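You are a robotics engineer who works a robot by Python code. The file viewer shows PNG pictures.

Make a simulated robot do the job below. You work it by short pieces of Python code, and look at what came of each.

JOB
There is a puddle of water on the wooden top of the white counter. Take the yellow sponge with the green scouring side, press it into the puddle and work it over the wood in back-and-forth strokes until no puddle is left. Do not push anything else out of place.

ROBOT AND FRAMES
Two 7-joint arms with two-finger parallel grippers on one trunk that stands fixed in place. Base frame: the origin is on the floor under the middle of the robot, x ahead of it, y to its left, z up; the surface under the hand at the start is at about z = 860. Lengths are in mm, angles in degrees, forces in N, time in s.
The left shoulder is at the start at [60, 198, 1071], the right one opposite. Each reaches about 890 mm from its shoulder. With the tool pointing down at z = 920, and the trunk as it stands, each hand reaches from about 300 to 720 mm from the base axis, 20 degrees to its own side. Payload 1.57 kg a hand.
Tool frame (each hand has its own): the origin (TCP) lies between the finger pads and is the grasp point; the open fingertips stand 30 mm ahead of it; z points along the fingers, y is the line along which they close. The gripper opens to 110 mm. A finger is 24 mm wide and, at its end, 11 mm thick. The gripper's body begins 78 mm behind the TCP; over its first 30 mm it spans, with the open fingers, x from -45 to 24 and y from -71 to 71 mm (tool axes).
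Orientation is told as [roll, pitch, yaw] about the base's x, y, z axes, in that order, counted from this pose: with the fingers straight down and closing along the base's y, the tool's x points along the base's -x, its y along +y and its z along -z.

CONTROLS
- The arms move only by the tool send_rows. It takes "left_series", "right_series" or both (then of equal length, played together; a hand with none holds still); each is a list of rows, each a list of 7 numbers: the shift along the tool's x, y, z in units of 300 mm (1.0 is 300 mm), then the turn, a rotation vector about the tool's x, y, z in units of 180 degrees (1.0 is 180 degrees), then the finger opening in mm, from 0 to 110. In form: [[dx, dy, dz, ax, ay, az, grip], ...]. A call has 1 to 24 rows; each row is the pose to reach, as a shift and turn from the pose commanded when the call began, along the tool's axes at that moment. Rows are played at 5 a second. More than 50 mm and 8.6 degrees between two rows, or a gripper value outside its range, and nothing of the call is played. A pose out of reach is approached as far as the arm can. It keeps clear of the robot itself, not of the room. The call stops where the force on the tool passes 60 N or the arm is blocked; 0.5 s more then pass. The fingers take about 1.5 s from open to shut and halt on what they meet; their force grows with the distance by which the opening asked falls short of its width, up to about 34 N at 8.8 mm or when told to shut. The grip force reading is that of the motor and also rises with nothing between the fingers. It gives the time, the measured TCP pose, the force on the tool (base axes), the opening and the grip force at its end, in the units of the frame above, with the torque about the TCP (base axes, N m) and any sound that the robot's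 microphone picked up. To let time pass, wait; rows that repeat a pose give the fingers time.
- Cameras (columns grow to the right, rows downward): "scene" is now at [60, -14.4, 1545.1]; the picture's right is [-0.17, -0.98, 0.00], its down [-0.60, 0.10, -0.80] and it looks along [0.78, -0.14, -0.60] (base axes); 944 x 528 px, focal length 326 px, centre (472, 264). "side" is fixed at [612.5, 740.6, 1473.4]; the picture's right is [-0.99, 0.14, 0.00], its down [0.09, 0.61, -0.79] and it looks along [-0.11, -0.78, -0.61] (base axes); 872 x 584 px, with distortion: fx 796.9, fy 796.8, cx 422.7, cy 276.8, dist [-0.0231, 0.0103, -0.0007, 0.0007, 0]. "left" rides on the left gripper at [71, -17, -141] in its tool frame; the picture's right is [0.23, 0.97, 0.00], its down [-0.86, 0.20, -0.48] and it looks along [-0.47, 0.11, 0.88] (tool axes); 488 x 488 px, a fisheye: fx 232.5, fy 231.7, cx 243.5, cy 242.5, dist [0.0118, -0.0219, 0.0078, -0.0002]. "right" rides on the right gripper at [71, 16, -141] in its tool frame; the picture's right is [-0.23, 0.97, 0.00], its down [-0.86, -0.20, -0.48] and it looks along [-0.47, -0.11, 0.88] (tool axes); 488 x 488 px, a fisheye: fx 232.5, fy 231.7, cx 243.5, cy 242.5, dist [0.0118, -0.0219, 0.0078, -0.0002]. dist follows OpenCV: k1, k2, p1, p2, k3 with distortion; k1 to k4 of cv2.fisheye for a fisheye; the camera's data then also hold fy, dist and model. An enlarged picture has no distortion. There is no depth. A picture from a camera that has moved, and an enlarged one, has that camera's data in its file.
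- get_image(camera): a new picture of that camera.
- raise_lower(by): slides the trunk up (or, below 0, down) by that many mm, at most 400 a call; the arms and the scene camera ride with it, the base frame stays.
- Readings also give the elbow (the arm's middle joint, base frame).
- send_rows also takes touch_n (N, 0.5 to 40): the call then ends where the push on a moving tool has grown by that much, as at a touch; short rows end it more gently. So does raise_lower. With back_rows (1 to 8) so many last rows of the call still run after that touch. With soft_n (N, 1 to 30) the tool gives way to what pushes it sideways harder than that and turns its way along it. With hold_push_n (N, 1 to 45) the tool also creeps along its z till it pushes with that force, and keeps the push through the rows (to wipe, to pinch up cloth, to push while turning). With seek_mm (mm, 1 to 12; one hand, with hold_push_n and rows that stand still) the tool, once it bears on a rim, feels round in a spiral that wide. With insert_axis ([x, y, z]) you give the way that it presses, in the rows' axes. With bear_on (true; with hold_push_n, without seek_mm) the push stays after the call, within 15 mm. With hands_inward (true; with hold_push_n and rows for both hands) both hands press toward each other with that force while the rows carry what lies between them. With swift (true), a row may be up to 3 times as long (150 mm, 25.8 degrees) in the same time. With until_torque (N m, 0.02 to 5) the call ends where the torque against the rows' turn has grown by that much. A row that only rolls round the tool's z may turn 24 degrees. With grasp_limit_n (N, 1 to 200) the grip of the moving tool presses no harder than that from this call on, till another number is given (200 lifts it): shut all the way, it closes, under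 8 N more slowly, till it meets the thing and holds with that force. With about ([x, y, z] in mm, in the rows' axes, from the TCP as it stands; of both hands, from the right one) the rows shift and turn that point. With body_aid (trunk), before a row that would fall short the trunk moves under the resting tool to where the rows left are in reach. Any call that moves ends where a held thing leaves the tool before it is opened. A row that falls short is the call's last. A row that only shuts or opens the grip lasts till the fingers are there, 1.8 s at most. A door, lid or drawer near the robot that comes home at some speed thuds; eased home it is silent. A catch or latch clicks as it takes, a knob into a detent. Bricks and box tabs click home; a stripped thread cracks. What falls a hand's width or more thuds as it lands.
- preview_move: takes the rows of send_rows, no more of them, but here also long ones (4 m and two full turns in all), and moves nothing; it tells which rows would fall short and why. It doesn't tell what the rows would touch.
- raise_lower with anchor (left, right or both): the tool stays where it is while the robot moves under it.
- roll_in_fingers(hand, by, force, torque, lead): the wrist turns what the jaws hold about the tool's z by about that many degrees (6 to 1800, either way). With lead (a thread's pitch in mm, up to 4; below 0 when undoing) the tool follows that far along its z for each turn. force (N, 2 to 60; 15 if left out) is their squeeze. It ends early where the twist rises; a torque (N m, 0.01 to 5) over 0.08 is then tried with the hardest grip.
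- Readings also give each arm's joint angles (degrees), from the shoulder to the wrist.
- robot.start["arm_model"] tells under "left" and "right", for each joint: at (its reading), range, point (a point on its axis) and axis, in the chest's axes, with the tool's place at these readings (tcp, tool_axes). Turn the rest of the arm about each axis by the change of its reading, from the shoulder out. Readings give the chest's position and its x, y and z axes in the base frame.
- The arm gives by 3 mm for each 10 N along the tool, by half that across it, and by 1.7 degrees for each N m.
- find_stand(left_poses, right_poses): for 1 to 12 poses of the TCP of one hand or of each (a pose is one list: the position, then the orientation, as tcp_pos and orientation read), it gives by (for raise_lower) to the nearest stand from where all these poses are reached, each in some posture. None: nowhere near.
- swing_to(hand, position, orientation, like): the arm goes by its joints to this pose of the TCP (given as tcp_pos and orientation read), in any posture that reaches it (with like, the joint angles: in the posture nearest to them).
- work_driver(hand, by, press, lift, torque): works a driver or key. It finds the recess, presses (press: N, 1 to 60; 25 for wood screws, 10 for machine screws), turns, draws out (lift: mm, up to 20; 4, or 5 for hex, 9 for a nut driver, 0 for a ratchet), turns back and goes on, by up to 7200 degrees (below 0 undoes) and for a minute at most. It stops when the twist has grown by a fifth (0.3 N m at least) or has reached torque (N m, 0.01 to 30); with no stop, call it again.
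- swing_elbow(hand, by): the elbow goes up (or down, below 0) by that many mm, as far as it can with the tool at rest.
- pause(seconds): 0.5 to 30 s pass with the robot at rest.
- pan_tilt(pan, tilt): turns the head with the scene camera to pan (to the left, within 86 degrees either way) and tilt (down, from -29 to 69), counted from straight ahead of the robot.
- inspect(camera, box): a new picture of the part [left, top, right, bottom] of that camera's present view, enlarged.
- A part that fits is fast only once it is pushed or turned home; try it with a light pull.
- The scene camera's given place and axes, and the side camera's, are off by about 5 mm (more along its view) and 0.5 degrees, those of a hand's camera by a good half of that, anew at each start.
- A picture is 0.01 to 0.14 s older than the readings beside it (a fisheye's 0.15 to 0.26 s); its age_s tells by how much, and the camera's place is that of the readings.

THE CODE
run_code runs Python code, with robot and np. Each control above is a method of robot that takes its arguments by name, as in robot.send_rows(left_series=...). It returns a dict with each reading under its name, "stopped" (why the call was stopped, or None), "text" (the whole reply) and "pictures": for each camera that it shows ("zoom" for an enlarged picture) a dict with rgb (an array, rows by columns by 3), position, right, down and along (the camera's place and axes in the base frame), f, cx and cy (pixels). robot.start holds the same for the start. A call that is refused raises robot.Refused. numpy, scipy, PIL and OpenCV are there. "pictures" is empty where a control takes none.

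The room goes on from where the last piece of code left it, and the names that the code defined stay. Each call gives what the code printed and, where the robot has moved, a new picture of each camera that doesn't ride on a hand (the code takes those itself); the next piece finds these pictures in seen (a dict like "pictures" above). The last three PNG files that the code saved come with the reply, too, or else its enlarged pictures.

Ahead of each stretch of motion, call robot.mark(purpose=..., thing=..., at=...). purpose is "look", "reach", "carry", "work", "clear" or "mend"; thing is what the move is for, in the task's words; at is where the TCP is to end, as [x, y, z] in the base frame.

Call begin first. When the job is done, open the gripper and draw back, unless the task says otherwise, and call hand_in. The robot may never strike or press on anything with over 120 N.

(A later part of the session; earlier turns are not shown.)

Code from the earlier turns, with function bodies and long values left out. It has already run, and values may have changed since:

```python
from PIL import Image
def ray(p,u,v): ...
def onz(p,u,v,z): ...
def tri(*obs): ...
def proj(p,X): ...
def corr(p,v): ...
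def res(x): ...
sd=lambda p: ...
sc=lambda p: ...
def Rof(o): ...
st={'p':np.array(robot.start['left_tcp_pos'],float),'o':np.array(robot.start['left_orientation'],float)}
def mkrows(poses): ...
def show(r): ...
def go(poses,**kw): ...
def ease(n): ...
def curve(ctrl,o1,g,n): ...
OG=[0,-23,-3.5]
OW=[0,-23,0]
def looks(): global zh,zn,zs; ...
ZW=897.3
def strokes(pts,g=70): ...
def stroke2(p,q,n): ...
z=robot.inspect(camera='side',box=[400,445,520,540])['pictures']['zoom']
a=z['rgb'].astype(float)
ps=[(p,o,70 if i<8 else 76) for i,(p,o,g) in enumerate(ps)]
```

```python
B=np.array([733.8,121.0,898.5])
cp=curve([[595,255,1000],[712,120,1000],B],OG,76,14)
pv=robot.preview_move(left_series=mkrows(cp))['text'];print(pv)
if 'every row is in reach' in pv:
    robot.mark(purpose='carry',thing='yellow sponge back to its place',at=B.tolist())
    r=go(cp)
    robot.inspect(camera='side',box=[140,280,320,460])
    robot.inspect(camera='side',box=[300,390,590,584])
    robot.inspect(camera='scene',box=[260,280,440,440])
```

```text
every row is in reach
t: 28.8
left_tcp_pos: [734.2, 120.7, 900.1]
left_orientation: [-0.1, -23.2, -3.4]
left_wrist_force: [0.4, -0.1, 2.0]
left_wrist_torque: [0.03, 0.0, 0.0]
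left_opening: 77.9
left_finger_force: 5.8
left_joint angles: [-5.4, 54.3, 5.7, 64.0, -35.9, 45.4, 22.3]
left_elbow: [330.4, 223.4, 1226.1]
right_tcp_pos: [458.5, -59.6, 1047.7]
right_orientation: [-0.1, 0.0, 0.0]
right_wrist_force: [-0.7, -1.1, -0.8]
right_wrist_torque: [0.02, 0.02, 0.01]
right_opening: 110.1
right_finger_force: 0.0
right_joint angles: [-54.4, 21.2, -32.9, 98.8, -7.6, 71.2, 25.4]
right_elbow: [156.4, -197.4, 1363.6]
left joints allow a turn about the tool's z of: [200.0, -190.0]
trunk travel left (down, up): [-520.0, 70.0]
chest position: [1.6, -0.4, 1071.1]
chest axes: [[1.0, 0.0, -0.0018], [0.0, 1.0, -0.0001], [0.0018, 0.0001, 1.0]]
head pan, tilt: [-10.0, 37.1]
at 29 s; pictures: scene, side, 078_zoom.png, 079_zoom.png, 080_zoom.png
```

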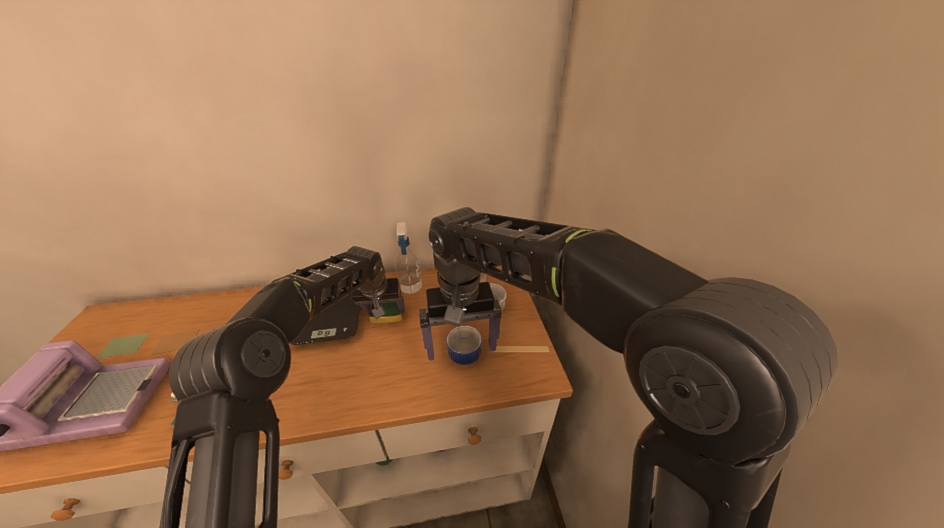

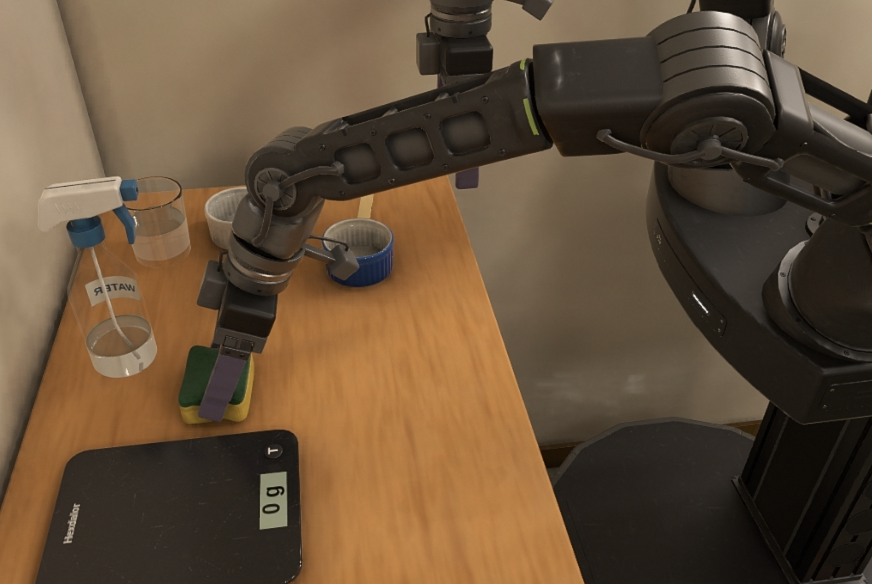

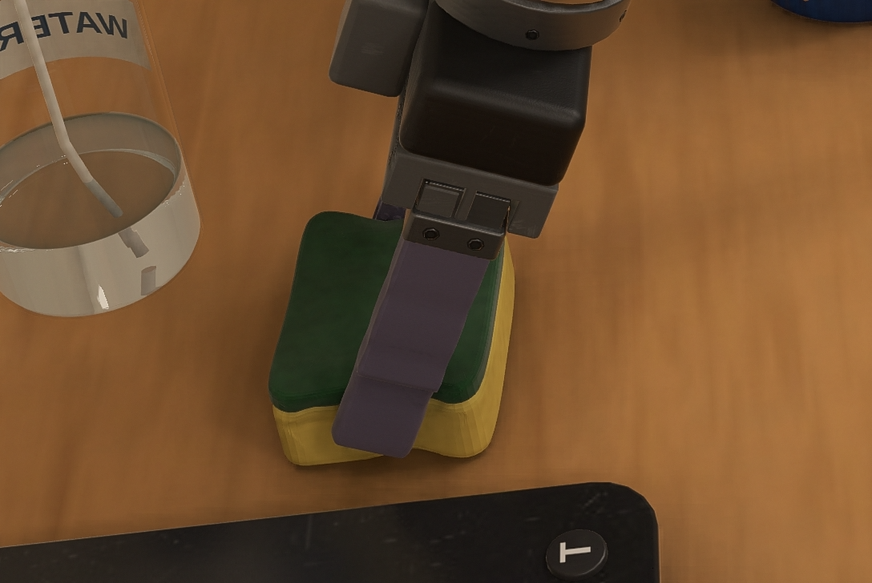

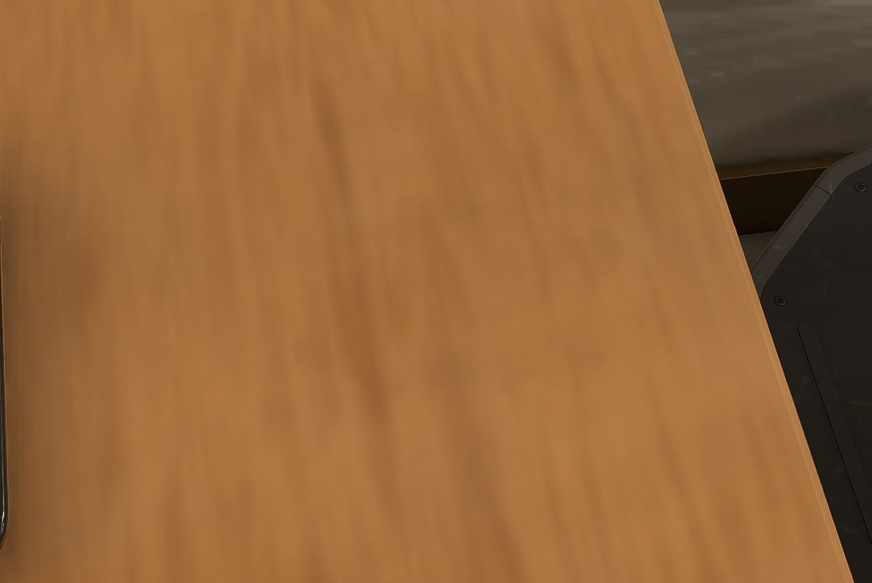

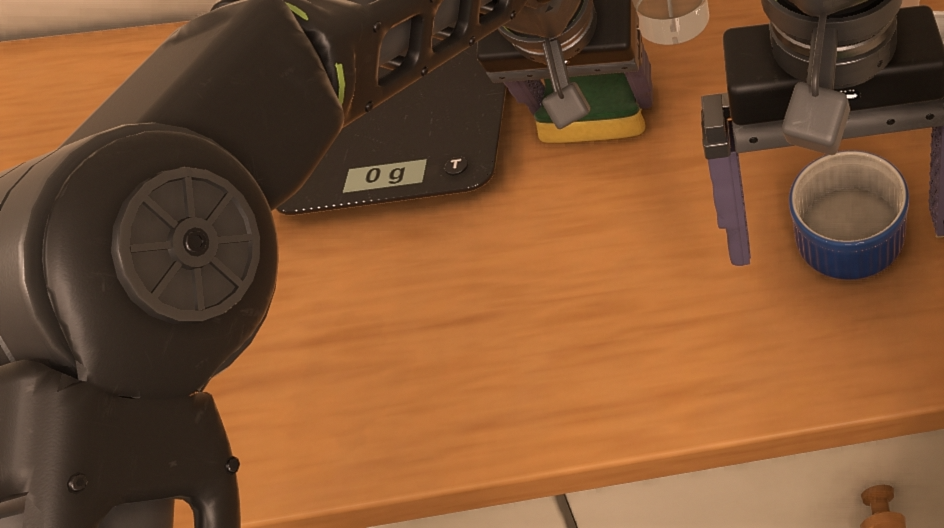

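```python
E=np.array([600,200,1045.])
robot.mark(purpose='clear',thing='yellow sponge',at=E.tolist())
r=go([(B,OG,110)])
if r['left_opening']>104:
    r=go(curve([[695,123,1020],E],OG,110,9))
robot.inspect(camera='side',box=[140,310,320,460])
robot.inspect(camera='side',box=[280,340,590,584])
robot.inspect(camera='scene',box=[260,260,460,430])
```

```text
t: 29.8
left_tcp_pos: [734.7, 119.7, 898.5]
left_orientation: [-0.1, -23.2, -3.4]
left_wrist_force: [0.4, -1.2, 0.8]
left_mean force: [-0.41, 0.13, 1.24]
left_wrist_torque: [-0.02, 0.01, 0.01]
left_opening: 109.8
left_finger_force: 0.0
left_joint angles: [-5.4, 54.3, 5.6, 64.1, -35.9, 45.4, 22.3]
left_elbow: [327.9, 221.0, 1224.9]
right_tcp_pos: [458.8, -59.6, 1047.7]
right_orientation: [-0.1, 0.1, 0.0]
right_wrist_force: [0.5, 0.0, -0.6]
right_mean force: [-0.26, 0.18, 0.14]
right_wrist_torque: [-0.01, 0.01, -0.01]
right_opening: 110.1
right_finger_force: 0.0
right_joint angles: [-54.4, 21.2, -32.9, 98.7, -7.6, 71.2, 25.5]
right_elbow: [156.4, -197.4, 1363.6]
left joints allow a turn about the tool's z of: [200.0, -190.0]
trunk travel left (down, up): [-520.0, 70.0]
chest position: [2.0, -0.6, 1072.2]
chest axes: [[1.0, 0.0, -0.0021], [0.0, 1.0, -0.0002], [0.0021, 0.0002, 1.0]]
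head pan, tilt: [-10.0, 37.1]
t: 32.2
left_tcp_pos: [600.0, 200.4, 1045.7]
left_orientation: [-0.2, -23.1, -3.4]
left_wrist_force: [1.5, -0.2, 0.3]
left_wrist_torque: [-0.01, -0.02, 0.03]
left_opening: 109.8
left_finger_force: 0.0
left_joint angles: [-1.9, 17.0, 7.2, 95.6, -29.9, 49.8, 16.9]
left_elbow: [185.9, 287.9, 1341.3]
right_tcp_pos: [458.8, -59.3, 1047.6]
right_orientation: [-0.1, 0.1, 0.0]
right_wrist_force: [-0.1, 0.0, 0.1]
right_wrist_torque: [-0.01, -0.01, 0.01]
right_opening: 110.1
right_finger_force: 0.0
right_joint angles: [-54.3, 21.3, -32.9, 98.6, -7.5, 71.2, 25.4]
right_elbow: [158.7, -196.5, 1366.8]
left joints allow a turn about the tool's z of: [200.0, -160.0]
trunk travel left (down, up): [-520.0, 70.0]
chest position: [1.5, -0.4, 1072.3]
chest axes: [[1.0, 0.0, -0.0017], [0.0, 1.0, -0.0004], [0.0017, 0.0004, 1.0]]
head pan, tilt: [-10.0, 37.1]
at 32 s; pictures: scene, side, 084_zoom.png, 085_zoom.png, 086_zoom.png
```

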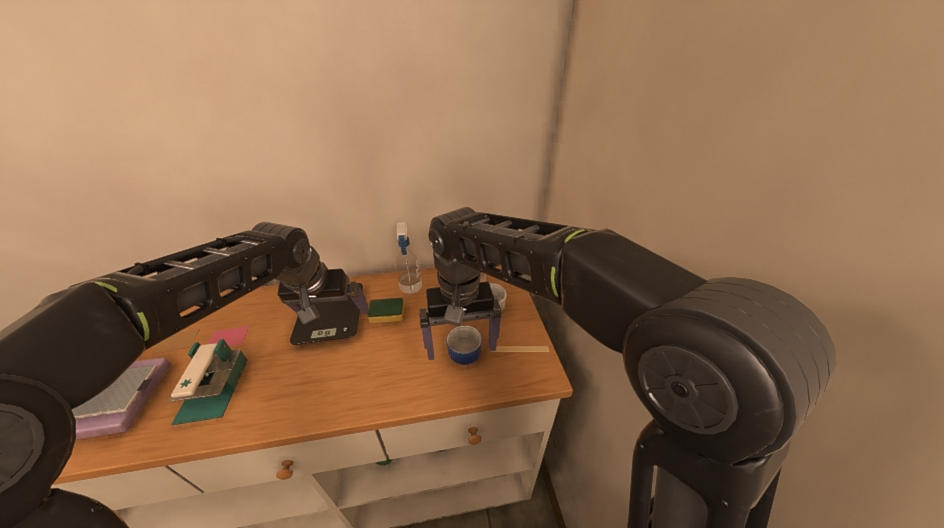

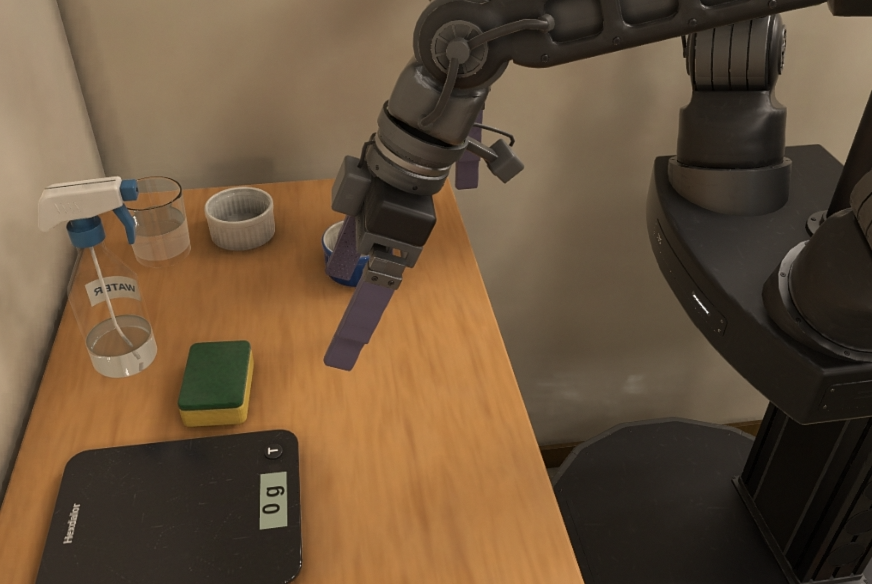

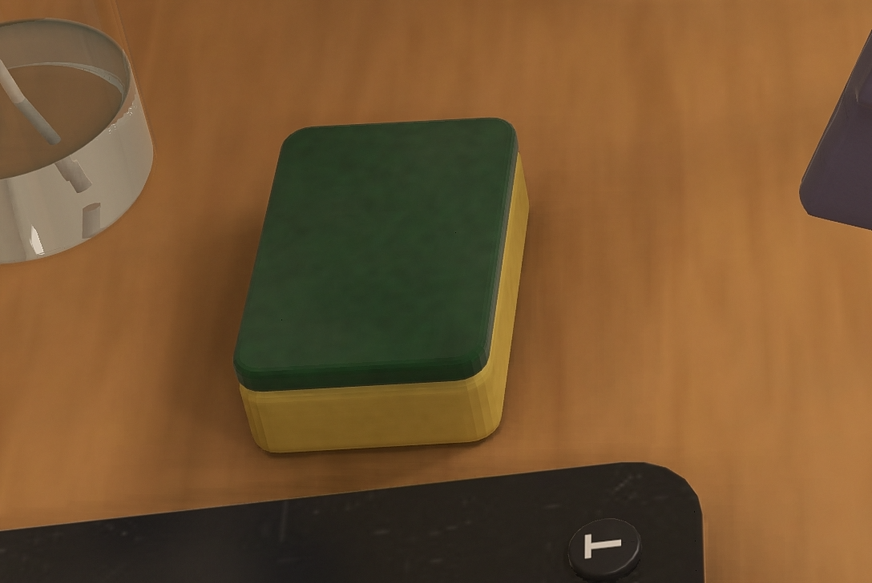

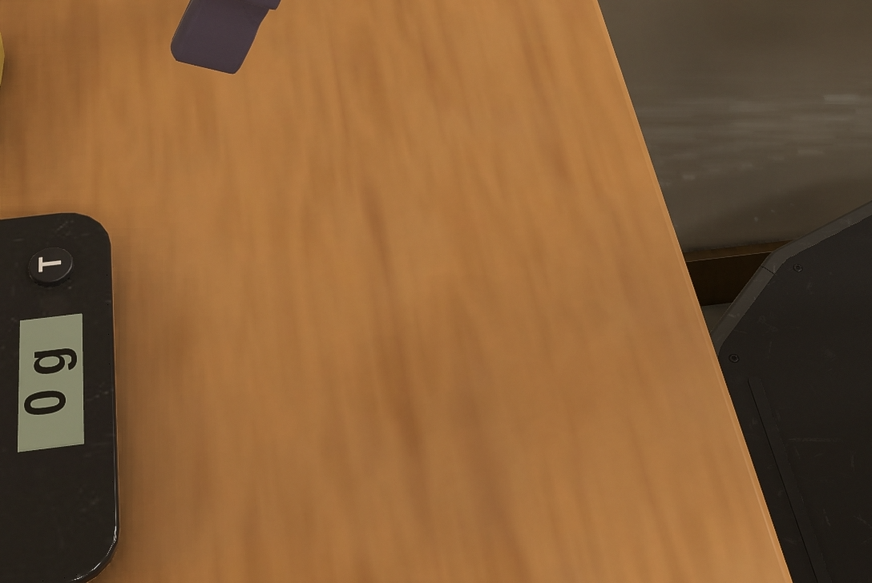

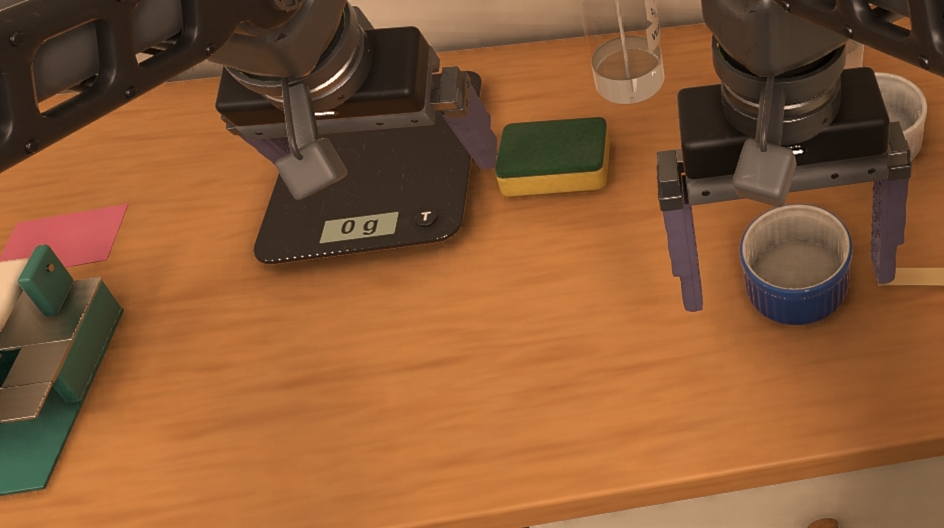

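Request:
hand_in()

```text
Handed in.
```

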